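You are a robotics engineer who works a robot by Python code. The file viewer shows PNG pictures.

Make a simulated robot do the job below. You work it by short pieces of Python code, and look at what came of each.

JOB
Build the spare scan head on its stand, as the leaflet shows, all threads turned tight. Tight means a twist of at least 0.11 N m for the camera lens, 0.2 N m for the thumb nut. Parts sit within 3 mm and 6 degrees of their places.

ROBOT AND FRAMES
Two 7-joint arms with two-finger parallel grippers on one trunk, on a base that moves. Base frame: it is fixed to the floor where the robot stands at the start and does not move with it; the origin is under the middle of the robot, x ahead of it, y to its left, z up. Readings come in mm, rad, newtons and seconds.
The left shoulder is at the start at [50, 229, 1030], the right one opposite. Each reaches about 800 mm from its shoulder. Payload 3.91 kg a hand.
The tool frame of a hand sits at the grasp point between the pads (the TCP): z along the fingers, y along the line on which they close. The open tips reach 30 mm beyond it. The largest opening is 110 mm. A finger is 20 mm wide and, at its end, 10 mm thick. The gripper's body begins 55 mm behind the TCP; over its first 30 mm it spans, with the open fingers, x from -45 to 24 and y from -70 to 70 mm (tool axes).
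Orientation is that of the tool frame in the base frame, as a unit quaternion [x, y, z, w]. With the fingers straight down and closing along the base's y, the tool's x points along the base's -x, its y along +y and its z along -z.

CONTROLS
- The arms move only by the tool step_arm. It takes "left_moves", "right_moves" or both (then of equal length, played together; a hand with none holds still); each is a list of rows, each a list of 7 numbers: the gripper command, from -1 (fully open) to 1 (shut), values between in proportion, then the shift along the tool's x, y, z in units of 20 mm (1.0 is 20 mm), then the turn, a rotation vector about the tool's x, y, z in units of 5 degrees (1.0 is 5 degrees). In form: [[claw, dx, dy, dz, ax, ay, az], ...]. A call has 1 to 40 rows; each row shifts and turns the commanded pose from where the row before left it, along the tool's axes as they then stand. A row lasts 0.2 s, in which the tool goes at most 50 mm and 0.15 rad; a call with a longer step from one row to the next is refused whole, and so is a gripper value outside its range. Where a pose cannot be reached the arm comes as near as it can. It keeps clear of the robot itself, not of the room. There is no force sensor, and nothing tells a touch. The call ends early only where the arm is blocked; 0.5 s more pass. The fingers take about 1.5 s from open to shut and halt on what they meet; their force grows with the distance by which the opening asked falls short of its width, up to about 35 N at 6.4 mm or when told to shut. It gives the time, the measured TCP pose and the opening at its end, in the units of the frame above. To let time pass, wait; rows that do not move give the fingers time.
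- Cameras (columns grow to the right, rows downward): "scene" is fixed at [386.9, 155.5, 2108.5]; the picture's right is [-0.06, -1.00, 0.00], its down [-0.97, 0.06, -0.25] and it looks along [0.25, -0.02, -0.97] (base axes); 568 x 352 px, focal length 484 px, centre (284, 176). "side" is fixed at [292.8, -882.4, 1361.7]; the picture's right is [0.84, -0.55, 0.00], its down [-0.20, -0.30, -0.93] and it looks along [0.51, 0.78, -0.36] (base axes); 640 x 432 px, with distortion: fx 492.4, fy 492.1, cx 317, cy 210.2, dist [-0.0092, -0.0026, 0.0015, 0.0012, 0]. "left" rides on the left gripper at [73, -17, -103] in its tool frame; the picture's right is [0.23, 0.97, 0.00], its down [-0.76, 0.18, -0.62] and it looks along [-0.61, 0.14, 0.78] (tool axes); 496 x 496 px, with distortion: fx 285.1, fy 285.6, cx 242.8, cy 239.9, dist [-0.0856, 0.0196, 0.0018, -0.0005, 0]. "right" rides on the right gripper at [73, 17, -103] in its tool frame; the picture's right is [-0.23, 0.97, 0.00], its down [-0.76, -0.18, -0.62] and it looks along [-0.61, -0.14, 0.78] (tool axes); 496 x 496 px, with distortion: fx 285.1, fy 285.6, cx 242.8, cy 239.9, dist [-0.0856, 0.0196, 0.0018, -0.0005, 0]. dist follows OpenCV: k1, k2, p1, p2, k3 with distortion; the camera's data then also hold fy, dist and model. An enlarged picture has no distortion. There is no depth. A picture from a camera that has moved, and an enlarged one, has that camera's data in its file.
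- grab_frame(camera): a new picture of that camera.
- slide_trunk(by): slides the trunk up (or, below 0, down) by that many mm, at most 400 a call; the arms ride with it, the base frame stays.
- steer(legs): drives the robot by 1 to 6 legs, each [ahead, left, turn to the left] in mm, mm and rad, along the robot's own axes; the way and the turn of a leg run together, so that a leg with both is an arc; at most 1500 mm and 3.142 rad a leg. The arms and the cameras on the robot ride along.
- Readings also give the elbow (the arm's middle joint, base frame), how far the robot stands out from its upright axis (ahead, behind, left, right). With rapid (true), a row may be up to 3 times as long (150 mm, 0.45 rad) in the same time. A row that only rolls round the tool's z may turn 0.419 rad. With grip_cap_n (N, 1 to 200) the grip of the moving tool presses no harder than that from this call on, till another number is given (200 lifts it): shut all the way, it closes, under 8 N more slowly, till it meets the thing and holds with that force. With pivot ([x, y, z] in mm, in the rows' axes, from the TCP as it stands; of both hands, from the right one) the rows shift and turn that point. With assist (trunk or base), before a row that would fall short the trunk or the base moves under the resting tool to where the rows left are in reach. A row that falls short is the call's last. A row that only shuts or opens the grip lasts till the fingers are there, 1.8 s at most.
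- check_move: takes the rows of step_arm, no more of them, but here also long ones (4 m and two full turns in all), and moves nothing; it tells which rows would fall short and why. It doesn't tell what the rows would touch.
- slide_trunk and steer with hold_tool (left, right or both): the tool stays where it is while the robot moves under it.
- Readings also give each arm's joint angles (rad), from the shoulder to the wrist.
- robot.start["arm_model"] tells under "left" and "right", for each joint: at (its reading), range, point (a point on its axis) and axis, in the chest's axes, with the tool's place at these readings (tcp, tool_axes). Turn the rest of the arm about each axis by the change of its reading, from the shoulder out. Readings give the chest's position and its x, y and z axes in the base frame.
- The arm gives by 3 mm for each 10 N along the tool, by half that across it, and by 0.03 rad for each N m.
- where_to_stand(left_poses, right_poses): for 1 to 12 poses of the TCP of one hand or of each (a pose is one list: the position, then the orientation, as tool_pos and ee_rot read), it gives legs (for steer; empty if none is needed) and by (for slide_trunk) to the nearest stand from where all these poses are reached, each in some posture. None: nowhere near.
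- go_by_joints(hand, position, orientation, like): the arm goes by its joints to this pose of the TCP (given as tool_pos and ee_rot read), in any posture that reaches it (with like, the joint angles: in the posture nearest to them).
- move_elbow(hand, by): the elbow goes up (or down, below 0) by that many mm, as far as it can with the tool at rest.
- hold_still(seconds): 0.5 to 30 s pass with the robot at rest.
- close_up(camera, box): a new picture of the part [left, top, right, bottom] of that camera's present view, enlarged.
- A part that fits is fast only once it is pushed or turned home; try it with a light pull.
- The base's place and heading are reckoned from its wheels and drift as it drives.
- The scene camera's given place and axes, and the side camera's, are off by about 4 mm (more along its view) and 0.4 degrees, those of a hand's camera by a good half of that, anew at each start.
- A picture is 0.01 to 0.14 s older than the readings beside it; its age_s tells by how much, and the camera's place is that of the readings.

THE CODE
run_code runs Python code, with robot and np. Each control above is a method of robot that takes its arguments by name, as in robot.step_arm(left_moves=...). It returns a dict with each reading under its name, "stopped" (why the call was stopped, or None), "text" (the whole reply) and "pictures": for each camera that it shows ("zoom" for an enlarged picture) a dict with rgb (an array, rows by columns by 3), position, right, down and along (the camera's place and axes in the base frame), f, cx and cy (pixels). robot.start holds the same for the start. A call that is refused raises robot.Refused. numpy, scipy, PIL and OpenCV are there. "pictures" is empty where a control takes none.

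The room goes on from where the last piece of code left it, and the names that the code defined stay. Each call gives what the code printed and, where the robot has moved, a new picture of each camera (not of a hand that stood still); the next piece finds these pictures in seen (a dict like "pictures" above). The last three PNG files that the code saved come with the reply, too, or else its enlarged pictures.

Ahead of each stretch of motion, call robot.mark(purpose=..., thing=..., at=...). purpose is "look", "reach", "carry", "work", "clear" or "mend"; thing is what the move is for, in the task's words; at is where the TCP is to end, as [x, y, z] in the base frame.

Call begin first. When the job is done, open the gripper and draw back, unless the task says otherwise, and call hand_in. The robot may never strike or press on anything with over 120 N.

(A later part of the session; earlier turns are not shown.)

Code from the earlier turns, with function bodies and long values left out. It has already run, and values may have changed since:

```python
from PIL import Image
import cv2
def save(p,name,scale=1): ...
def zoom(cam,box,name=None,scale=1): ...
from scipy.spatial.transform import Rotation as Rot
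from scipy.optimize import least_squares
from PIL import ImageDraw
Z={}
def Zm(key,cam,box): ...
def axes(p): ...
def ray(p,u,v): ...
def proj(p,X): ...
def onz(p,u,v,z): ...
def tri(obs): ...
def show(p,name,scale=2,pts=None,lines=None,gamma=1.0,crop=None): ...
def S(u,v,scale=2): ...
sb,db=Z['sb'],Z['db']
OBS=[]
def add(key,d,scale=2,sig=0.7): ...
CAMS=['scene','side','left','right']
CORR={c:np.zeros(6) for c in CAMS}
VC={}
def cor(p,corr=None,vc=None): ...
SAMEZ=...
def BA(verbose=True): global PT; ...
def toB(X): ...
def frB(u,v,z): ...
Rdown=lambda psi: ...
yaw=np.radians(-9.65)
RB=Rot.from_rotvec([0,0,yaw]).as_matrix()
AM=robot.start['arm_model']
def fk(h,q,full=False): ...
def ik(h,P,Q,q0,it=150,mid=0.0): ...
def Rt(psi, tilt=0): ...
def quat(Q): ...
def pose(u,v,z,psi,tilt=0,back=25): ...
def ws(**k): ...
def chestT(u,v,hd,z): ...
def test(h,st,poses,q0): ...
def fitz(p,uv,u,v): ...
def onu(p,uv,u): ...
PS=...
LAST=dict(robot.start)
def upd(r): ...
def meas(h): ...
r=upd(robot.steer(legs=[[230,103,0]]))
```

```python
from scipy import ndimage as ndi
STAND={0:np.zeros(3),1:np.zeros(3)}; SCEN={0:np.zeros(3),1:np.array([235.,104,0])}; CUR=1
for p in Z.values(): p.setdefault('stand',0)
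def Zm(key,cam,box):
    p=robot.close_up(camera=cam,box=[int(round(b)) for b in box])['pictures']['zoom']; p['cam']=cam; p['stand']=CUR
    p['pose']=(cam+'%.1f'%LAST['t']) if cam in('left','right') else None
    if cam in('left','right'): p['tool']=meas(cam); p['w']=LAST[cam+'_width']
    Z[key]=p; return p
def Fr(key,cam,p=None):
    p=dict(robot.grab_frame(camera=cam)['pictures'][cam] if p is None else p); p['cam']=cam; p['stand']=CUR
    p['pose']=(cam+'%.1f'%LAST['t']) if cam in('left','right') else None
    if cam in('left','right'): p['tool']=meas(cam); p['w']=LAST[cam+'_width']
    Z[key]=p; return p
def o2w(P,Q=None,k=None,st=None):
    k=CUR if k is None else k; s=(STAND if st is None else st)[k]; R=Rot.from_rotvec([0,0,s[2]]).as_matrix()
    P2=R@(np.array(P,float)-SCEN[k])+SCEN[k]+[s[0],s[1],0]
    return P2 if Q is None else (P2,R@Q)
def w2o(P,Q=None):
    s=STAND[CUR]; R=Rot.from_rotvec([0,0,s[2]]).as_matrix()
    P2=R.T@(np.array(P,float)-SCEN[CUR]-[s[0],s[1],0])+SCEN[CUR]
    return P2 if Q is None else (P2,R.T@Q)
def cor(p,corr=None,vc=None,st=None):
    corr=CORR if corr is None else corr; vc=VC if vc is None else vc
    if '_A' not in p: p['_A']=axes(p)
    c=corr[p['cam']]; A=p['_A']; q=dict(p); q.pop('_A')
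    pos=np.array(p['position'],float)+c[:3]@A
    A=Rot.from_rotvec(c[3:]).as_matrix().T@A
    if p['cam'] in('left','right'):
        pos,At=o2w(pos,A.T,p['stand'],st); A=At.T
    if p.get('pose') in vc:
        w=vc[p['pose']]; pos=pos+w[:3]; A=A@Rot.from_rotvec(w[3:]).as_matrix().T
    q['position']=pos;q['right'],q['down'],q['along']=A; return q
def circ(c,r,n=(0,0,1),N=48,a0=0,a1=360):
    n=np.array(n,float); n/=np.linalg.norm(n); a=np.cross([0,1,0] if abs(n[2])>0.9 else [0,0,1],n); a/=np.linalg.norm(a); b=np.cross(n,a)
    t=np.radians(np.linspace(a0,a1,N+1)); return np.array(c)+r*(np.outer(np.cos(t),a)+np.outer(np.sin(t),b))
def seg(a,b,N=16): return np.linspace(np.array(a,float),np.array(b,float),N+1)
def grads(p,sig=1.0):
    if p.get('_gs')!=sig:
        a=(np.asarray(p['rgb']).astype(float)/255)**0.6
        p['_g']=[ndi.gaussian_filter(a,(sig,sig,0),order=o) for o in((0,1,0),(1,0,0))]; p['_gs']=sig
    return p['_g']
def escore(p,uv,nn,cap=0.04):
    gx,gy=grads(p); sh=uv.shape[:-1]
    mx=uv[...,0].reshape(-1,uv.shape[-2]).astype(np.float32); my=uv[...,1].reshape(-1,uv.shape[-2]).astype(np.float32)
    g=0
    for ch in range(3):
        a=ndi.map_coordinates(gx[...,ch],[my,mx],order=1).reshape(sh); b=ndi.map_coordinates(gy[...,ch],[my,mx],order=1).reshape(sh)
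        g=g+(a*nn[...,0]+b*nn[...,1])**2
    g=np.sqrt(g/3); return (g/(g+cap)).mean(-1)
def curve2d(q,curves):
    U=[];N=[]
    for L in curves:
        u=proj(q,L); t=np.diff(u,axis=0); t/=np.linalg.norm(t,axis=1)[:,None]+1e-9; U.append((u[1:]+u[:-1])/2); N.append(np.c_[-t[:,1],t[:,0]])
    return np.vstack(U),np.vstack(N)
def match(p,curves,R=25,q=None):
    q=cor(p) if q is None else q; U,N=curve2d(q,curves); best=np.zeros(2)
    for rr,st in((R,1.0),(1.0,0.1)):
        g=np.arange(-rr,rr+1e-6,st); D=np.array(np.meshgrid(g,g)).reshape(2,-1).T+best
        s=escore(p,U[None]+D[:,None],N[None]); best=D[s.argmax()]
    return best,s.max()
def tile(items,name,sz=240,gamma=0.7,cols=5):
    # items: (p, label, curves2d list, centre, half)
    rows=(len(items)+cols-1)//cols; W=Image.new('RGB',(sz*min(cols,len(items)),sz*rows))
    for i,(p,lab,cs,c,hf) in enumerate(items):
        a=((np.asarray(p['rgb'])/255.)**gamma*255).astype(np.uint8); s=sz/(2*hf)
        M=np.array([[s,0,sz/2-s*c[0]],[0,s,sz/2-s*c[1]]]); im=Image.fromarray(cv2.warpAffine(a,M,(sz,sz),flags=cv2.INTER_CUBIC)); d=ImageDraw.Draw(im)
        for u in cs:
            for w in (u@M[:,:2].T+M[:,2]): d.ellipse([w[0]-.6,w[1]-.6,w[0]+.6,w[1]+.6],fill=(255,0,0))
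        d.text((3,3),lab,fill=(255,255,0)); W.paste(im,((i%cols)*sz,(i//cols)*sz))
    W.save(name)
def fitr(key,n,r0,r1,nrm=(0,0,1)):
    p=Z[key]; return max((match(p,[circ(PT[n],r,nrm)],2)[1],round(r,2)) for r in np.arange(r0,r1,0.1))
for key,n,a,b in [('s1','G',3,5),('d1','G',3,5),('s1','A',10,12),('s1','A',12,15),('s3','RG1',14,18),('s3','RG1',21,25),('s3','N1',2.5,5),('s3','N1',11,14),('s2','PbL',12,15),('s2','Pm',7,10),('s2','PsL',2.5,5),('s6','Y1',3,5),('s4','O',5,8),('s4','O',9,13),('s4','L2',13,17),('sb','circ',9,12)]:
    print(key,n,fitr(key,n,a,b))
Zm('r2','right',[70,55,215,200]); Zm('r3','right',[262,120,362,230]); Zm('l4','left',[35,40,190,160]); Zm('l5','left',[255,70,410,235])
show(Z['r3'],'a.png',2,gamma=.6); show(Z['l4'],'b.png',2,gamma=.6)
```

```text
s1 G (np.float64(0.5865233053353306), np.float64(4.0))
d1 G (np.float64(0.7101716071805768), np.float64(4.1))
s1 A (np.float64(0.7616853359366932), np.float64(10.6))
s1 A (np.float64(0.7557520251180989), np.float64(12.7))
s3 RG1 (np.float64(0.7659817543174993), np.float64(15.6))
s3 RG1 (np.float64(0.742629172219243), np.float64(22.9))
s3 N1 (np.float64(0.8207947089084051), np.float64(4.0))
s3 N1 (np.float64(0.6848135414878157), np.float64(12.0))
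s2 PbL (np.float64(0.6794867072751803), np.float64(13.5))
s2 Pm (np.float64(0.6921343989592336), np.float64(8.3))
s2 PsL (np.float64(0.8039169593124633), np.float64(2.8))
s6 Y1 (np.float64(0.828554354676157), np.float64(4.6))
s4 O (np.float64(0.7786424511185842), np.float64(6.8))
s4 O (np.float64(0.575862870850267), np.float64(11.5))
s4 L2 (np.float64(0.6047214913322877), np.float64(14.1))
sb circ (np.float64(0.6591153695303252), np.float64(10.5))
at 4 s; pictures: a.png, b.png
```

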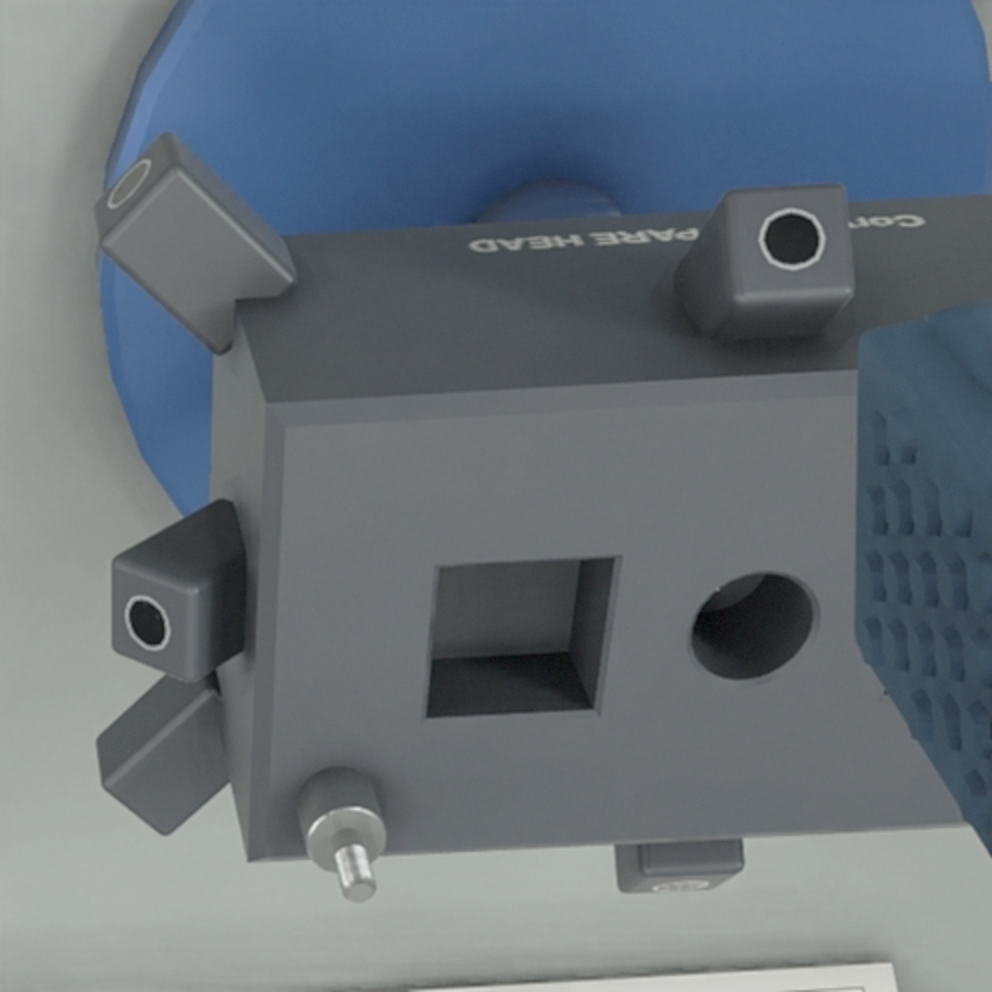

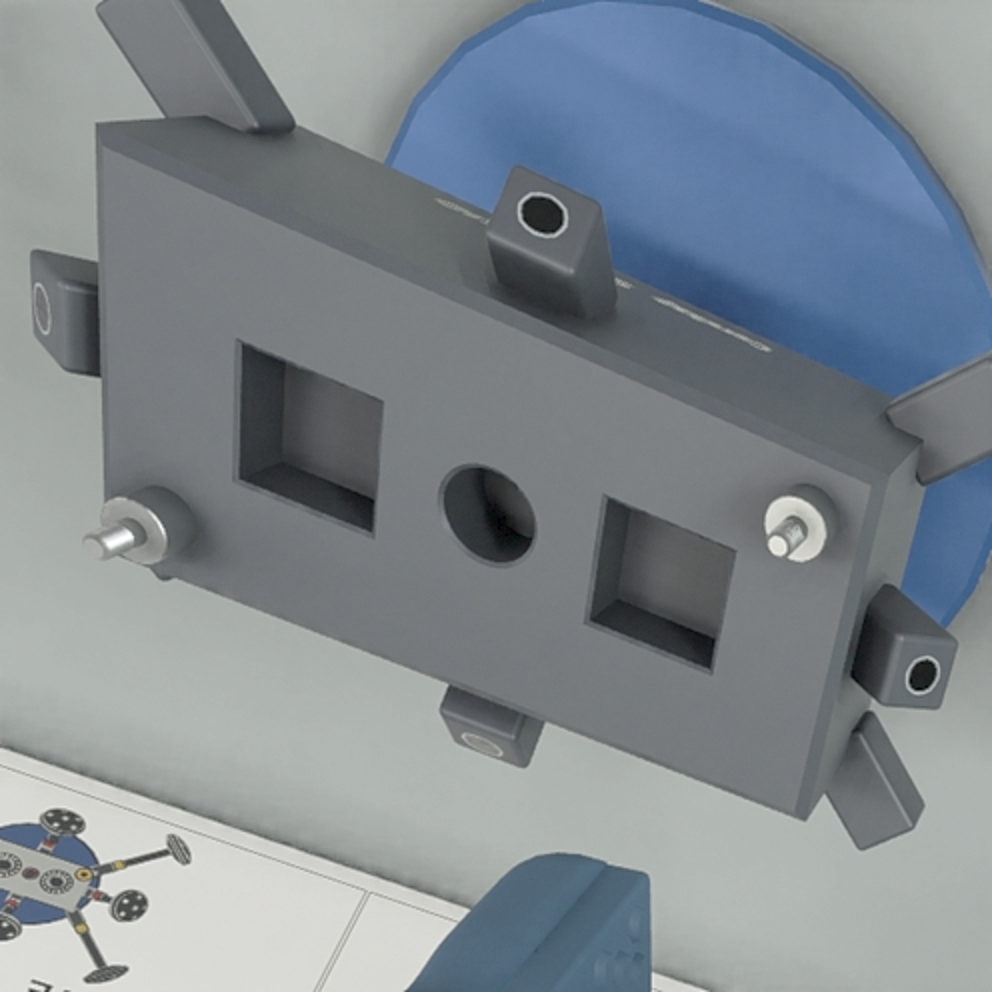

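```python
add('r3',{'sF':(792,239),'sR':(147,622),'studR':(360,888),'circ':(753,626),'yNR':(129,184)},sig=1)
add('l4',{'sF':(542,214),'sR':(42,307),'sL':(923,676),'sB':(481,742),'studL':(779,545),'studR':(94,547),'circ':(488,515)},sig=1)
add('sb',{'sL':(97,278),'sB':(584,60)}); add('db',{'yNR':(411,768)})
FE={'G':[4.05],'A':[10.6,12.7],'B':[10.6,12.7],'RG1':[15.6,22.9],'RG2':[15.6,22.9],'N1':[4.0],'N2':[4.0],'O':[6.8]}
for n in ['Y1','Y2','Y3','Y4','R1','R2','R3','R4']: FE[n]=[4.6]
if 'R3' not in PT: PT['R3']=(PT['R2']+PT['R4'])/2
def auto(key,names,R=20,doadd=True,sig=0.7):
    p=Z[key]; q=cor(p); out=[]
    for n in names:
        cs=[circ(PT[n],r) for r in FE[n]]; c=proj(q,PT[n])[0]
        if not(10<c[0]<p['rgb'].shape[1]-10 and 10<c[1]<p['rgb'].shape[0]-10): continue
        d,s=match(p,cs,R); U=curve2d(q,cs)[0]+d
        out.append((p,f'{key} {n} {d[0]:.1f} {d[1]:.1f} s{s:.2f}',[U],c+d,max(15,np.abs(U-c-d).max()*1.4)))
        if doadd:
            OBS[:]=[o for o in OBS if not(o[0]==key and o[1]==n)]; OBS.append((key,n,*(c+d),sig))
    return out
it=auto('r2',['N1','A','B','G','RG1'])+auto('l5',['R1','R2','R3','R4','Y1','Y2','Y4'],R=14)
tile(it,'a.png',200,cols=6)
def BA(verbose=True,free=None):
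    global PT
    cnt={}
    for o in OBS: cnt.setdefault(o[1],set()).add((Z[o[0]]['cam'],Z[o[0]].get('pose')))
    names=[n for n in cnt if len(cnt[n])>1]
    obs=[o for o in OBS if o[1] in names]
    poses=sorted({Z[o[0]]['pose'] for o in obs if Z[o[0]].get('pose')}); sts=[k for k in STAND if k>0]
    X0=[PT[n] if n in PT else tri([(cor(Z[o[0]]),o[2],o[3]) for o in obs if o[1]==n])[0] for n in names]
    x0=np.r_[np.concatenate([CORR[c] for c in CAMS]),np.ravel([VC.get(c,np.zeros(6)) for c in poses]),np.ravel([STAND[k] for k in sts]),np.ravel(X0)]
    keys=sorted({o[0] for o in obs}); idx={n:i for i,n in enumerate(names)}
    grp={k:([idx[o[1]] for o in obs if o[0]==k],np.array([o[2:4] for o in obs if o[0]==k]),np.array([o[4] for o in obs if o[0]==k])) for k in keys}
    n1=24+6*len(poses); n2=n1+3*len(sts)
    def un(x):
        st={k:x[n1+3*i:n1+3*i+3] for i,k in enumerate(sts)}; st[0]=np.zeros(3)
        return {c:x[6*i:6*i+6] for i,c in enumerate(CAMS)},{c:x[24+6*i:30+6*i] for i,c in enumerate(poses)},st,x[n2:].reshape(-1,3)
    cache={}
    def f(x):
        cc,vc,st,X=un(x); r=[]
        for k in keys:
            ii,uv,sg=grp[k]; p=Z[k]
            h=(k,cc[p['cam']].tobytes(),vc[p['pose']].tobytes() if p.get('pose') else 0,st[p['stand']].tobytes(),X[ii].tobytes())
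            if h not in cache: cache[h]=((proj(cor(p,cc,vc,st),X[ii])-uv)/sg[:,None]).ravel()
            r.append(cache[h])
        for c in CAMS:
            s=np.array([3,3,6,.005,.005,.005]) if c in('scene','side') else np.array([1.5,1.5,2.5,.003,.003,.003])
            r.append(cc[c]/s)
        for c in poses: r.append(vc[c]/np.array([.5,.5,.5,.002,.002,.002]))
        for k in sts: r.append(st[k]/np.array([20,20,.03]))
        for g in SAMEZ:
            z=np.array([X[idx[n],2] for n in g if n in idx])
            if len(z)>1: r.append((z-z.mean())/0.3)
        return np.concatenate(r)
    s=least_squares(f,x0,x_scale='jac',loss='soft_l1',f_scale=2,max_nfev=25)
    cc,vc,st,X=un(s.x); CORR.update(cc); VC.update(vc); STAND.update(st); PT.update({n:X[i] for n,i in idx.items()})
    if verbose:
        print('cost',round(s.cost,1),len(obs))
        for c in CAMS: print(c,cc[c][:3],np.degrees(cc[c][3:]))
        for c in poses[-60:]:
            if verbose>1: print(c,vc[c][:3],np.degrees(vc[c][3:]))
        for k in sts: print('stand',k,st[k][:2],np.degrees(st[k][2]))
        for o in obs:
            e=proj(cor(Z[o[0]]),PT[o[1]])[0]-o[2:4]
            if np.linalg.norm(e)>2.5*o[4]: print('res',o[0],o[1],e)
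BA(2)
for n in ['studL','studR','circ','sF','sR','sL','sB','yNR','G','A','B']: print(n,PT[n],toB(PT[n]))
```

```text
cost 26.5 150
scene [ 0.77  3.14 -1.88] [-0.    0.02  0.03]
side [-1.01 -0.2  -4.2 ] [ 0.24  0.16 -0.04]
left [1.13 0.97 0.58] [-0.04  0.07 -0.02]
right [-0.95  0.22  2.44] [-0.01 -0.02 -0.06]
left0 [0.   0.13 0.05] [ 0.01 -0.01 -0.  ]
left4.4 [ 0.06  0.   -0.01] [ 0.01 -0.01  0.02]
right0 [ 0.12 -0.11  0.18] [-0.12 -0.07  0.02]
right4.4 [-0.07 -0.   -0.23] [ 0.08  0.07 -0.01]
stand 1 [-3.98 -4.19] 0.014106060293714836
studL [ 707.71  164.66 1060.85] [ -29.61   70.14 1060.85]
studR [ 743.49   16.7  1060.66] [  30.46  -69.74 1060.66]
circ [ 725.44   90.77 1030.86] [   0.25    0.27 1030.86]
sF [ 663.62  101.12 1017.01] [ -62.43    0.11 1017.01]
sR [ 708.45  -10.75 1016.89] [   0.52 -102.67 1016.89]
sL [ 742.78  192.19 1017.17] [   0.35  103.16 1017.17]
sB [ 786.75   80.4  1018.4 ] [  62.43    0.31 1018.4 ]
yNR [646.58  -0.17 973.24] [ -62.25 -102.6   973.24]
G [ 719.53 -170.83  880.82] [  38.27 -258.63  880.82]
A [ 659.99 -152.7   883.19] [ -23.46 -250.73  883.19]
B [ 647.4  -292.34  883.36] [ -12.46 -390.5   883.36]
at 4 s; pictures: a.png
```

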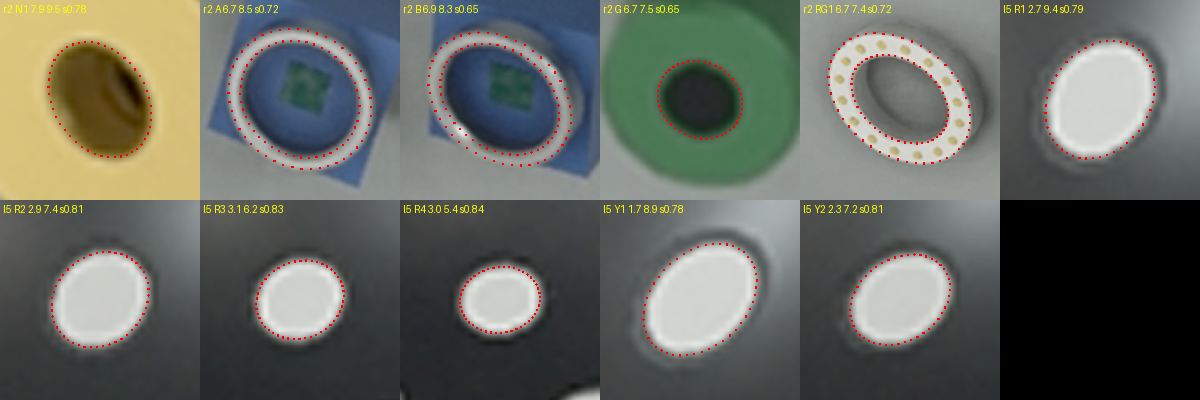

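```python
from scipy.spatial.transform import Slerp
BC=(PT['studL']+PT['studR']+PT['circ'])/3; BC[2]=0
CMD={h:meas(h) for h in('left','right')}; GR={'left':-1.,'right':-1.}
def gw(w): return float(np.clip(1-w/55.,-1,1))
def cw(h): return o2w(*CMD[h])
def mw(h): return o2w(*meas(h))
def interp(a,b,s):
    return (a[0]+(b[0]-a[0])*s, a[1]@Rot.from_rotvec(Rot.from_matrix(a[1].T@b[1]).as_rotvec()*s).as_matrix())
def dist(a,b,v,w): return max(np.linalg.norm(a[0]-b[0])/v,Rot.from_matrix(a[1].T@b[1]).magnitude()/w)
def path(start,keys,v=40,w=0.125,blend=40,ramp=2.5,endv=None):
    K=[start]+[(np.array(k[0],float),k[1]) for k in keys]; pts=[K[0]]
    fr=lambda a,b: min(0.5,blend/max(1e-6,np.linalg.norm(a[0]-b[0])))
    for i in range(1,len(K)):
        a=pts[-1]
        if i==len(K)-1: pts+=[interp(a,K[i],s) for s in np.linspace(0,1,31)[1:]]
        else:
            p=interp(K[i],K[i-1],fr(K[i],K[i-1])); n=interp(K[i],K[i+1],fr(K[i],K[i+1]))
            pts+=[interp(a,p,s) for s in np.linspace(0,1,21)[1:]]
            pts+=[interp(interp(p,K[i],s),interp(K[i],n,s),s) for s in np.linspace(0,1,13)[1:]]
    L=np.r_[0,np.cumsum([dist(a,b,v,w)+1e-9 for a,b in zip(pts,pts[1:])])]
    n=1
    while True:
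        k=np.arange(n)+0.5; sp=np.minimum(1,np.minimum(k,n-k)/ramp) if ramp else np.ones(n)
        if sp.sum()>=L[-1]: break
        n+=1
    out=[]
    for s in np.cumsum(sp)/sp.sum()*L[-1]:
        j=min(len(L)-2,max(0,np.searchsorted(L,s)-1)); out.append(interp(pts[j],pts[j+1],min(1,(s-L[j])/(L[j+1]-L[j]))))
    return out
def torows(h,poses,grip=None):
    cur=CMD[h]; rows=[]
    g=[GR[h] if grip is None else grip]*len(poses) if not isinstance(grip,(list,np.ndarray)) else list(grip)
    for ps,gg in zip(poses,g):
        ps=w2o(*ps); d=cur[1].T@(ps[0]-cur[0])/20; a=np.degrees(Rot.from_matrix(cur[1].T@ps[1]).as_rotvec())/5
        rows.append([float(gg)]+[float(x) for x in np.r_[d,a]]); cur=ps
    return rows,cur
def rep(h):
    P,Q=mw(h); Pc,Qc=cw(h)
    print(h,'t',LAST['t'],'uvz',toB(P),'err uvz',(P-Pc)@RB,'rot',np.degrees(Rot.from_matrix(Q@Qc.T).as_rotvec()@RB),'w',LAST[h+'_width'],'q',np.array(LAST[h+'_joint angles']))
def run(right=None,left=None,gr=None,gl=None,check=False,quiet=False,**kw):
    A={};E={}
    for h,ps,g in(('right',right,gr),('left',left,gl)):
        if ps is not None: A[h],E[h]=torows(h,ps,g)
    n=max(len(a) for a in A.values())
    for h in A: A[h]+= [[A[h][-1][0],0,0,0,0,0,0]]*(n-len(A[h]))
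    if check:
        r=robot.check_move(**{h+'_moves':a[:40] for h,a in A.items()}); print(n,'rows;',r['text'][:700]); return r
    for i in range(0,n,40):
        r=upd(robot.step_arm(**{h+'_moves':a[i:i+40] for h,a in A.items()},**kw))
        if r.get('stopped'): break
    for h in A:
        GR[h]=A[h][-1][0]; CMD[h]=E[h]
        if not quiet or r.get('stopped'): rep(h)
        if r.get('stopped'): CMD[h]=meas(h)
    if r.get('stopped'): print(r['text'][:600])
    global RES; RES=r
    return r
def TP(u,v,ztip,psi,tilt=0,back=30):
    Q=Rt(psi,tilt); return (frB(u,v,ztip)-back*Q[:,2],Q)
def mark(purpose,thing,ps): robot.mark(purpose=purpose,thing=thing,at=[round(float(x),1) for x in w2o(ps[0])])
g=toB(PT['G'])
pr=path(cw('right'),[TP(g[0],g[1],980,-90),TP(g[0],g[1],900,-90)])
pl=path(cw('left'),[TP(-223,223,1240,-45,30,0)],v=20,w=0.06)
r=run(pr,pl,gr=gw(42),check=True); print(r.keys())
```

```text
21 rows; every row is in reach
dict_keys(['stopped', 'text', 'every row is in reach', 'pictures'])
at 4 s; pictures: scene, side
```

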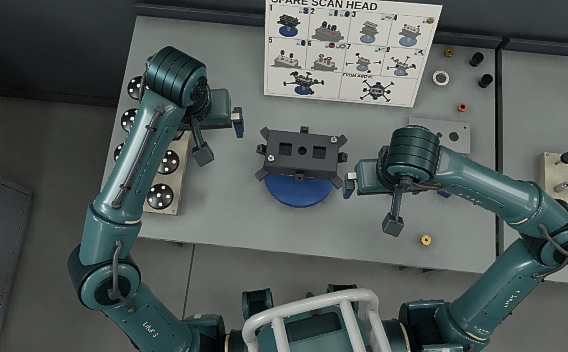

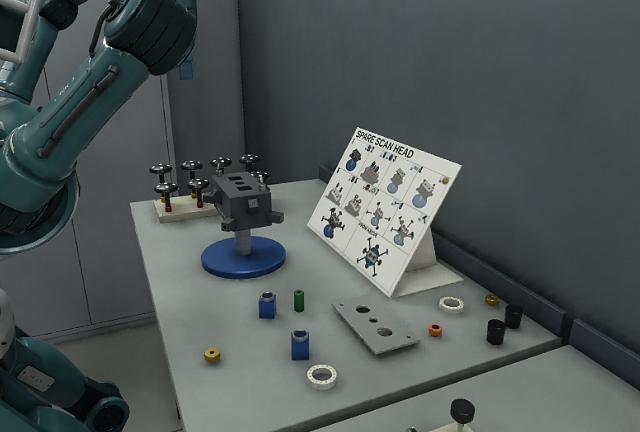

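```python
mark('reach','green module',pr[-1])
r=run(pr,pl,gr=gw(42))
def around(key,cam,X,half):
    p0=dict(Z['sc0'] if cam=='scene' else Z['sd0']) if cam in('scene','side') else Fr('_'+cam,cam)
    c=proj(cor(p0),X)[0]; H,W=p0['rgb'].shape[:2]; hx=half*W/H if W>H else half
    cx=min(max(c[0],hx),W-hx); cy=min(max(c[1],half),H-half)
    return Zm(key,cam,[cx-hx,cy-half,cx+hx,cy+half])
def toolwire(P,Q,w):
    L=[]
    for s in(1,-1):
        y=s*w/2; y2=s*(w/2+10)
        L.append(np.array([[10,y,0],[10,y,30],[-10,y,30],[-10,y,0]])@Q.T+P)
        L.append(np.array([[10,y,30],[10,y2,30],[-10,y2,30],[-10,y,30]])@Q.T+P)
    return L
P,Q=mw('right')
p=around('d6','side',P+[0,0,-30],36); show(cor(p),'a.png',1.5,lines=toolwire(P,Q,LAST['right_width']),gamma=.7)
p=around('r4','right',P+[0,0,-35],90); show(cor(p),'b.png',2,lines=toolwire(P,Q,LAST['right_width'])+[circ(PT['G'],4.05)],gamma=.7)
```

```text
right t 8.9 uvz [  39.92 -260.78  929.7 ] err uvz [ 2.01 -1.93 -0.3 ] rot [ 0.26 -0.22  0.01] w 41.7 q [ 1.94  0.82 -2.2   1.66 -1.34  1.2  -0.68]
left t 8.9 uvz [-223.21  221.69 1239.9 ] err uvz [-0.21 -1.31 -0.1 ] rot [-0.08  0.13 -0.1 ] w 109.7 q [ 2.58  1.3  -1.72  2.09  2.28 -1.6   0.02]
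at 9 s; pictures: scene, right, left, side, a.png, b.png
```

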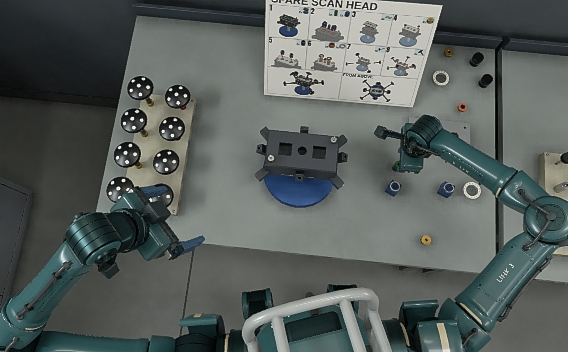

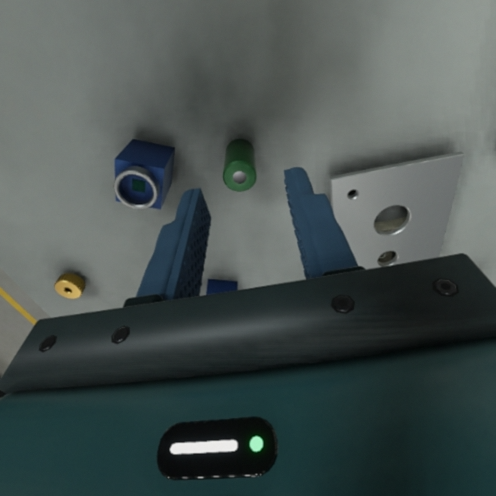

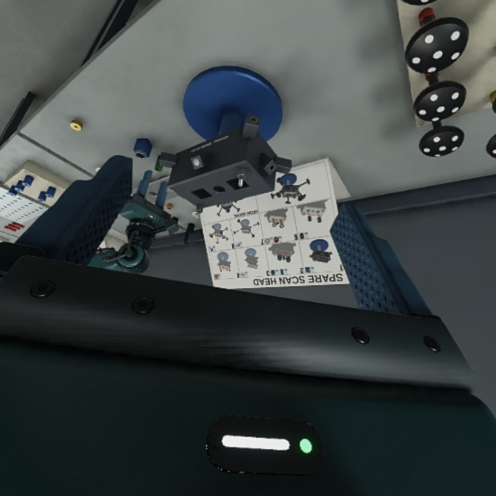

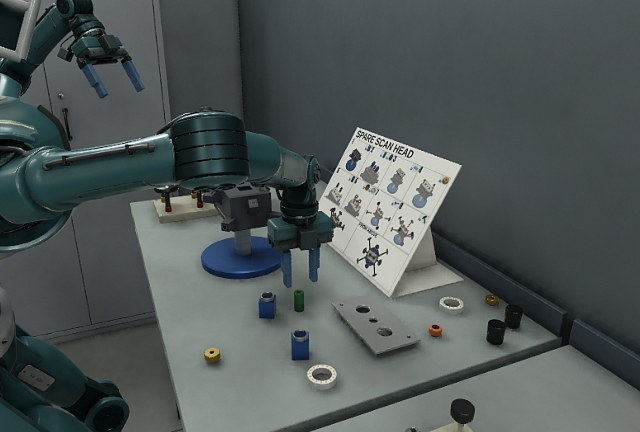

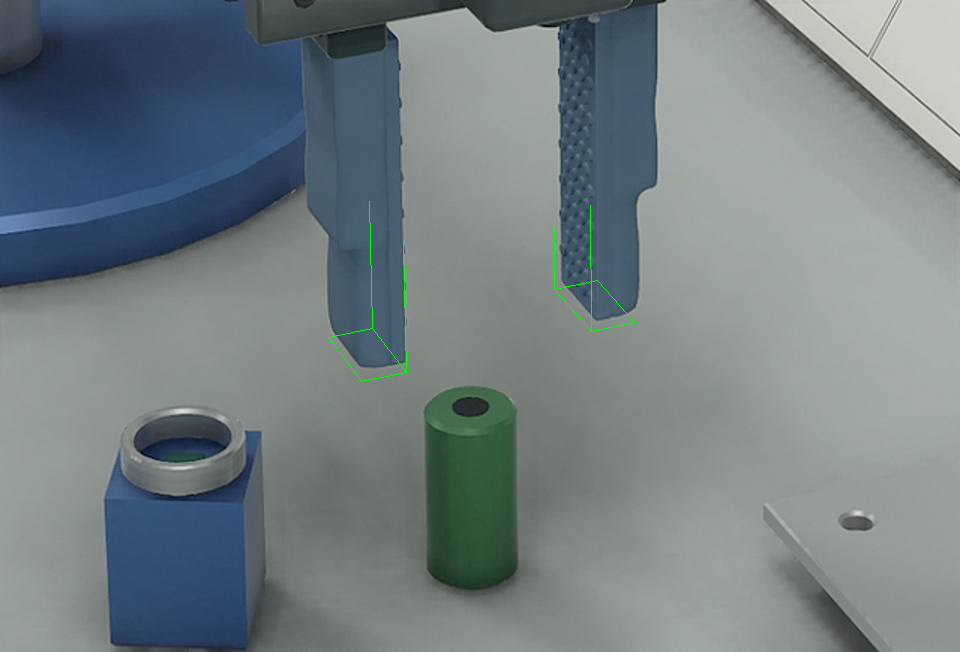

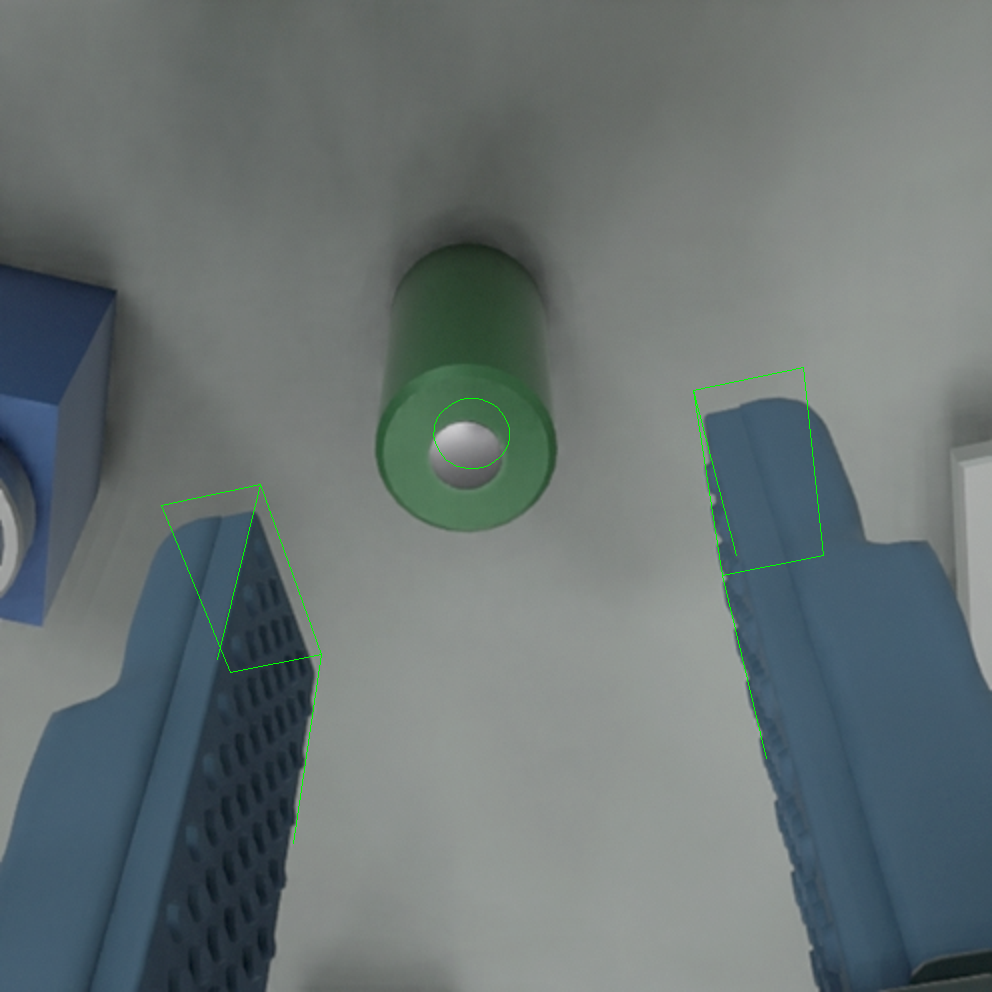

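```python
for k in ['r2','r4','l4']:
    p=Z[k]; P,Q=p['tool']; print(k,(p['position']-P)@Q,np.round(axes(p)@Q,4).ravel())
Zm('r5','right',[40,130,190,310]); Zm('r6','right',[320,140,470,280])
FE.update({'PsL':[2.8],'PbL':[13.5],'Pm':[8.3]})
it=auto('r4',['G'],R=20)+auto('r5',['A','N1'],R=25)
tile(it,'c.png',200)
show(cor(Z['r6']),'a.png',1.5,gamma=.7,pts=[PT[n] for n in('PsL','PbL','Pm','Pnl')])
show(cor(Z['r5']),'b.png',1.5,gamma=.7,pts=[PT[n] for n in PT if n.startswith('A_')])
```

```text
r2 [  72.76   15.46 -104.92] [-0.23  0.97 -0.   -0.76 -0.18 -0.62 -0.61 -0.14  0.78]
r4 [  72.93   16.68 -103.7 ] [-0.23  0.97 -0.   -0.76 -0.18 -0.62 -0.61 -0.14  0.78]
l4 [  72.97  -17.11 -102.97] [ 0.23  0.97 -0.   -0.76  0.18 -0.62 -0.61  0.14  0.78]
at 9 s; pictures: c.png, a.png, b.png
```

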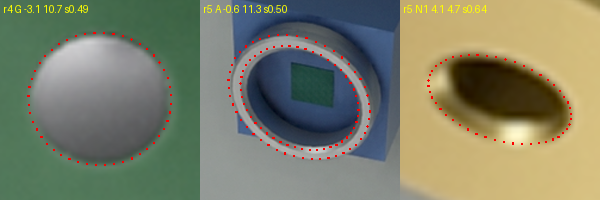

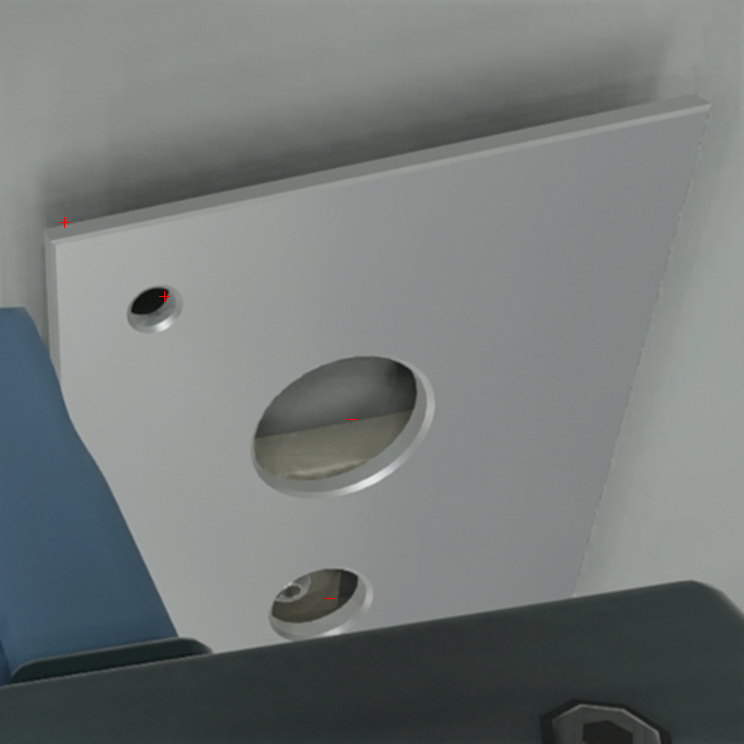

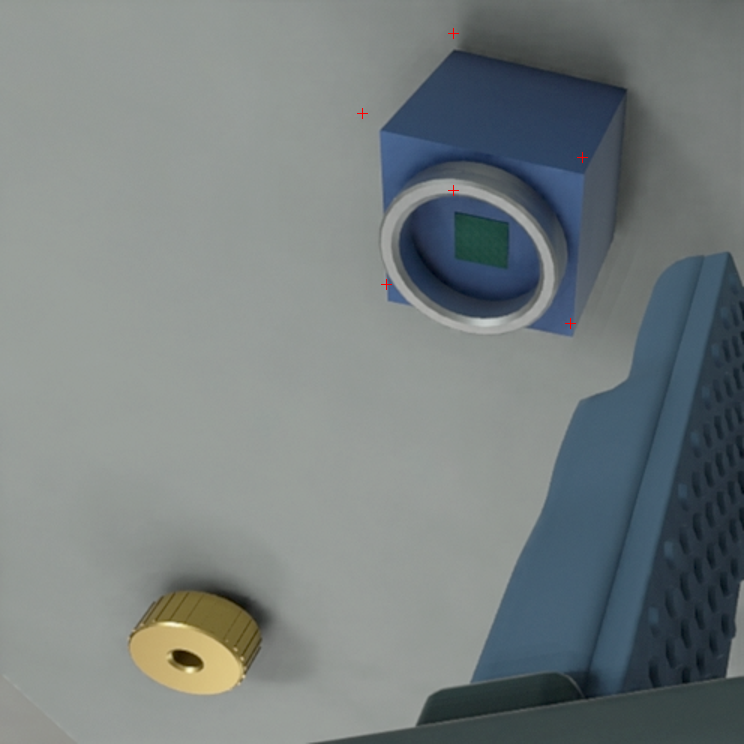

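```python
for k in Z:
    if Z[k]['cam'] in('left','right') and 'tool' not in Z[k]:
        h=Z[k]['cam']; Z[k]['tool']=(np.array(robot.start[h+'_tool_pos']),Rot.from_quat(robot.start[h+'_ee_rot']).as_matrix()); Z[k]['w']=robot.start[h+'_width']
HP={'right':np.array([73,17,-103.]),'left':np.array([73,-17,-103.])}; HA={}
for h in HP:
    Ms=[axes(p)@p['tool'][1] for p in Z.values() if p['cam']==h]
    U,_,Vt=np.linalg.svd(np.mean(Ms,0)); HA[h]=U@Vt; print(h,max(np.abs(M-HA[h]).max() for M in Ms))
def heye(h,corr=None):
    c=(CORR if corr is None else corr)[h]; return HP[h]+c[:3]@HA[h], Rot.from_rotvec(c[3:]).as_matrix().T@HA[h]
def toolof(p,vc=None,st=None):
    vc=VC if vc is None else vc
    if '_T' not in p:
        P,Q=p['tool']; Q2=axes(p).T@HA[p['cam']]; Qm=interp((P,Q),(P,Q2),0.5)[1]
        p['_T']=(0.5*(P+p['position']-Qm@HP[p['cam']]),Qm)
    P,Q=o2w(*p['_T'],p['stand'],st)
    if p.get('pose') in vc:
        w=vc[p['pose']]; P=P+w[:3]; Q=Rot.from_rotvec(w[3:]).as_matrix()@Q
    return P,Q
def camat(p,T,corr=None):
    hp,ha=heye(p['cam'],corr); q={k:p[k] for k in('rgb','f','cx','cy','fy','dist','cam') if k in p}
    q['position']=T[0]+T[1]@hp; q['right'],q['down'],q['along']=ha@T[1].T; return q
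def intool(p): return camat(p,(np.zeros(3),np.eye(3)))
def cor(p,corr=None,vc=None,st=None):
    if p['cam'] in HP: return camat(p,toolof(p,vc,st),corr)
    if '_A' not in p: p['_A']=axes(p)
    c=(CORR if corr is None else corr)[p['cam']]; A=p['_A']; q={k:p[k] for k in('rgb','f','cx','cy','fy','dist','cam') if k in p}
    q['position']=np.array(p['position'],float)+c[:3]@A; q['right'],q['down'],q['along']=Rot.from_rotvec(c[3:]).as_matrix().T@A; return q
OBS[:]=[o for o in OBS if not(o[1]=='A_tl' and o[0]=='s1') and not (o[0]=='r5' and o[1]=='A')]
add('r6',{'PsL':(154,309),'PbL':(342,427),'Pm':(320,604)},1.5,1.2)
add('r5',{'A':(469,256),'A_tl':(380,130),'A_tf':(583,173),'A_tr':(573,336),'A_tn':(388,301),'A_bl':(454,50)},1.5,1.2)
FOBS=[] # (view, hand view giving the tool pose, sx, sy, u, v, sig)
def addf(key,hk,d,scale,sig):
    for (sx,sy),(u,v) in d.items(): FOBS.append((key,hk,sx,sy,*S(u,v,scale),sig))
addf('r4','r4',{(1,-1):(254,512),(-1,-1):(315,670),(1,1):(704,414)},2,2.0)
addf('d6','r4',{(-1,-1):(406,363),(-1,1):(596,320),(1,1):(562,284)},1.5,1.5)
FG=np.array([9.5,0.,27.5])
def BA(verbose=True):
    global PT,FG
    cnt={}
    for o in OBS: cnt.setdefault(o[1],set()).add((Z[o[0]]['cam'],Z[o[0]].get('pose')))
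    names=[n for n in cnt if len(cnt[n])>1]
    obs=[o for o in OBS if o[1] in names]
    poses=sorted({Z[o[0]]['pose'] for o in obs if Z[o[0]].get('pose')}); sts=[k for k in STAND if k>0]
    X0=[PT[n] if n in PT else tri([(cor(Z[o[0]]),o[2],o[3]) for o in obs if o[1]==n])[0] for n in names]
    x0=np.r_[np.concatenate([CORR[c] for c in CAMS]),np.ravel([VC.get(c,np.zeros(6)) for c in poses]),np.ravel([STAND[k] for k in sts]),np.ravel(X0),FG]
    keys=sorted({o[0] for o in obs}); idx={n:i for i,n in enumerate(names)}
    grp={k:([idx[o[1]] for o in obs if o[0]==k],np.array([o[2:4] for o in obs if o[0]==k]),np.array([o[4] for o in obs if o[0]==k])) for k in keys}
    n1=24+6*len(poses); n2=n1+3*len(sts)
    def un(x):
        st={k:x[n1+3*i:n1+3*i+3] for i,k in enumerate(sts)}; st[0]=np.zeros(3)
        return {c:x[6*i:6*i+6] for i,c in enumerate(CAMS)},{c:x[24+6*i:30+6*i] for i,c in enumerate(poses)},st,x[n2:-3].reshape(-1,3),x[-3:]
    cache={}
    def fres(o,cc,vc,st,fg):
        hp=Z[o[1]]; P,Q=toolof(hp,vc,st); X=P+Q@np.array([o[2]*fg[0],o[3]*(hp['w']/2+fg[1]),fg[2]])
        return (proj(cor(Z[o[0]],cc,vc,st),X)[0]-o[4:6])/o[6]
    def f(x):
        cc,vc,st,X,fg=un(x); r=[]
        for k in keys:
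            ii,uv,sg=grp[k]; p=Z[k]
            h=(k,cc[p['cam']].tobytes(),vc[p['pose']].tobytes() if p.get('pose') else 0,st[p['stand']].tobytes(),X[ii].tobytes())
            if h not in cache: cache[h]=((proj(cor(p,cc,vc,st),X[ii])-uv)/sg[:,None]).ravel()
            r.append(cache[h])
        for i,o in enumerate(FOBS):
            hp=Z[o[1]]; h=(i,cc[Z[o[0]]['cam']].tobytes(),vc[hp['pose']].tobytes() if hp['pose'] in vc else 0,st[hp['stand']].tobytes(),fg.tobytes())
            if h not in cache: cache[h]=fres(o,cc,vc,st,fg)
            r.append(cache[h])
        r.append((fg-[9.5,0,28.5])/[.7,.5,1.5])
        for c in CAMS:
            s=np.array([3,3,6,.005,.005,.005]) if c in('scene','side') else np.array([1.5,1.5,2.5,.003,.003,.003])
            r.append(cc[c]/s)
        for c in poses: r.append(vc[c]/np.array([.7,.7,.7,.002,.002,.002]))
        for k in sts: r.append(st[k]/np.array([20,20,.03]))
        for g in SAMEZ:
            z=np.array([X[idx[n],2] for n in g if n in idx])
            if len(z)>1: r.append((z-z.mean())/0.3)
        return np.concatenate(r)
    s=least_squares(f,x0,x_scale='jac',loss='soft_l1',f_scale=2,max_nfev=25)
    cc,vc,st,X,FG=un(s.x); CORR.update(cc); VC.update(vc); STAND.update(st); PT.update({n:X[i] for n,i in idx.items()})
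    global BC,RB,yaw
    BC=(PT['studL']+PT['studR']+PT['circ'])/3; BC[2]=0
    if verbose:
        print('cost',round(s.cost,1),len(obs),'FG',FG)
        for c in CAMS: print(c,cc[c][:3],np.degrees(cc[c][3:]),heye(c)[0] if c in HP else '')
        for c in poses:
            if verbose>1: print(c,vc[c][:3],np.degrees(vc[c][3:]))
        for k in sts: print('stand',k,st[k][:2],np.degrees(st[k][2]))
        for o in obs:
            e=proj(cor(Z[o[0]]),PT[o[1]])[0]-o[2:4]
            if np.linalg.norm(e)>2.5*o[4]: print('res',o[0],o[1],e)
        for o in FOBS:
            e=fres(o,cc,vc,st,FG)
            if np.linalg.norm(e)>1.5: print('fres',o[:4],e*o[6])
BA(2)
T=toolof(Z['r4']); print('tool',toB(T[0]),'cmd',toB(cw('right')[0]),np.degrees(Rot.from_matrix(T[1]@cw('right')[1].T).as_rotvec()@RB))
for n in ['studL','studR','circ','sF','sR','sL','G','A','B','A_bl']: print(n,toB(PT[n]))
```

```text
right 0.0006072703119210376
left 0.00046100771990165157
cost 31.9 160 FG [ 9.43  0.76 28.88]
scene [ 0.35  3.33 -3.27] [-0.02  0.03  0.05] 
side [-1.77 -0.06 -5.53] [ 0.25  0.18 -0.03] 
left [ 1.3   0.5  -0.87] [-0.02  0.09 -0.01] [  73.44  -15.77 -103.99]
right [-1.21 -0.29  0.41] [-0.03 -0.07 -0.01] [  73.25   15.82 -102.5 ]
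left0 [-0.15  0.19  0.26] [-0.    0.   -0.03]
left4.4 [ 0.13  0.08 -0.14] [ 0.02 -0.01  0.05]
right0 [ 0.45 -0.17  0.23] [-0.09 -0.05  0.05]
right4.4 [-0.08 -0.39 -0.39] [0.02 0.04 0.02]
right8.9 [-0.06  0.3  -0.  ] [-0.02 -0.03 -0.07]
stand 1 [-3.21 -3.57] -0.0327650808283422
tool [  40.8  -260.3   930.05] cmd [  39.05 -258.62  930.  ] [ 0.25 -0.27 -0.06]
studL [ -29.97   69.99 1061.08]
studR [  30.09  -70.02 1060.87]
circ [  -0.12    0.03 1031.06]
sF [ -62.85   -0.1  1017.2 ]
sR [   0.1  -102.98 1017.07]
sL [  -0.02  103.01 1017.47]
G [  37.78 -259.2   880.92]
A [ -23.93 -251.15  883.17]
B [ -13.03 -391.15  883.4 ]
A_bl [ -30.24 -232.13  842.34]
at 9 s; pictures: none, as the robot has not moved
```

```python
def sync(h,T): CMD[h]=w2o(*T)
def line(h,T,v=15,w=0.08,ramp=1.5): return path(cw(h),[T],v=v,w=w,ramp=ramp)
def grip(h,g,**kw):
    return run(**{h:[cw(h)],'gr' if h=='right' else 'gl':g},**kw)
sync('right',T)
g=toB(PT['G']); Tg=TP(g[0],g[1],g[2]-11,-90)
mark('reach','green module',Tg)
run(line('right',Tg,v=14))
grip('right',1)
p=around('r7','right',PT['G'],48); d=around('d7','side',PT['G'],36)
Gm=lambda c:[circ(c,4.05),circ(c-[0,0,1],9.75),circ(c-[0,0,38.6],9.75)]
show(cor(p),'a.png',1.5,lines=Gm(PT['G']),gamma=.7); show(cor(d),'b.png',1.5,lines=Gm(PT['G'])+toolwire(*toolof(p),p['w']),gamma=.7)
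```

```text
right t 10.0 uvz [  37.42 -258.83  899.2 ] err uvz [-0.36  0.37 -0.72] rot [ 0.22  0.26 -0.2 ] w 41.7 q [ 1.84  0.83 -2.15  1.66 -1.41  1.19 -0.66]
right t 10.8 uvz [  37.43 -258.93  899.3 ] err uvz [-0.35  0.27 -0.62] rot [-0.26  0.22 -0.04] w 18.4 q [ 1.84  0.83 -2.15  1.66 -1.41  1.19 -0.65]
at 11 s; pictures: scene, right, side, a.png, b.png
```

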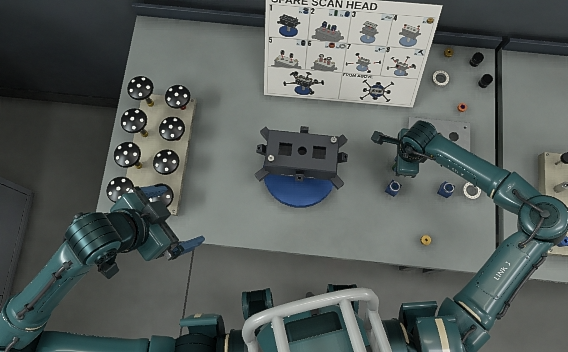

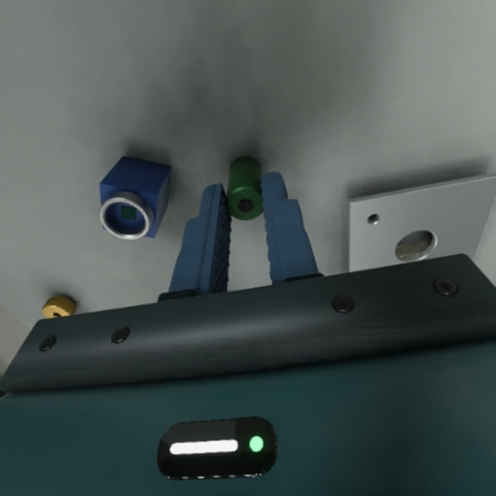

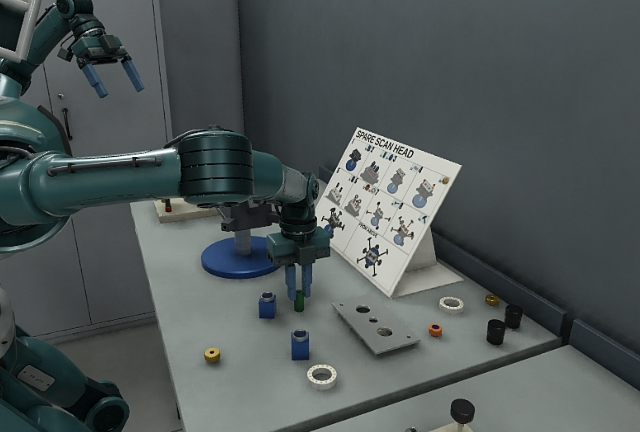

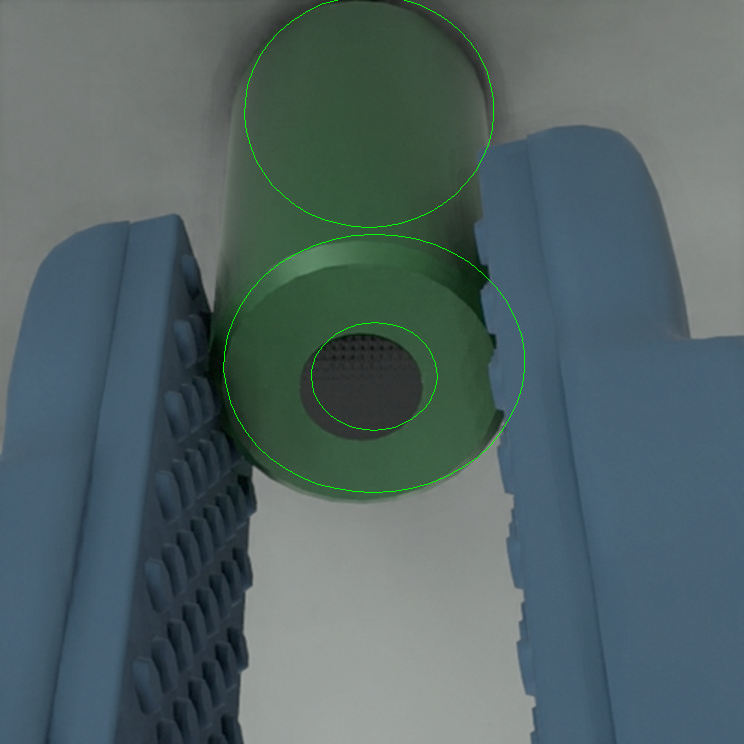

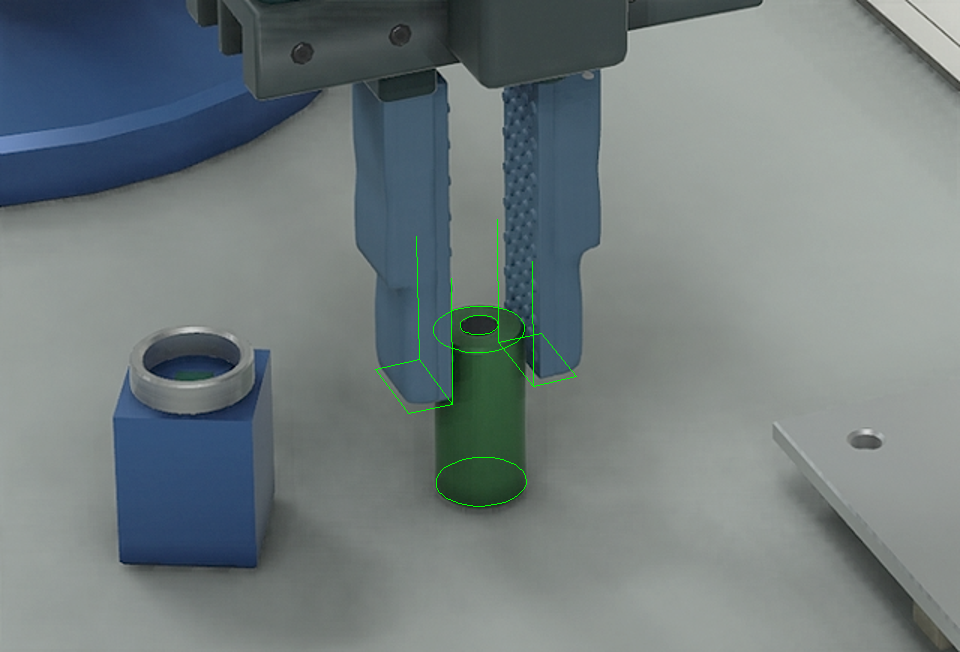

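```python
ZB=1031.0
ps=path(cw('right'),[TP(g[0],g[1]+3,1050,-90),TP(0,-60,1115,-90),TP(0,0,1105,-90),TP(0,0,ZB+6+27.6,-90)],blend=60)
mark('carry','green module',ps[-1]); run(ps)
def sq(u,v,z,h,N=12): 
    c=[frB(u+a*h,v+b*h,z) for a,b in((1,1),(-1,1),(-1,-1),(1,-1),(1,1))]; return [seg(c[i],c[i+1],N) for i in range(4)]
def bodywire(): return sq(0,40,ZB,15.65)+sq(0,-40,ZB,15.65)+[circ(frB(0,0,ZB),11)]+[circ(frB(s*30,-s*70,z),r) for s in(1,-1) for z,r in((1044.3,7),(1061,2.2))]
p=around('r8','right',frB(0,0,1040),110); d=around('d8','side',frB(0,0,1045),36); l=around('l8','left',frB(0,0,1045),45)
for k,n,s in(('r8','a.png',2),('d8','b.png',1.5),('l8','c.png',1.5)): show(cor(Z[k]),n,s,lines=bodywire(),gamma=.6)
```

```text
right t 14.2 uvz [  -1.16    0.57 1093.2 ] err uvz [-1.16  0.57 -1.4 ] rot [-0.26  0.22 -0.2 ] w 18.4 q [ 2.06  0.16 -1.88  1.29 -1.04  1.52 -0.36]
at 14 s; pictures: scene, right, side, a.png, b.png, c.png
```

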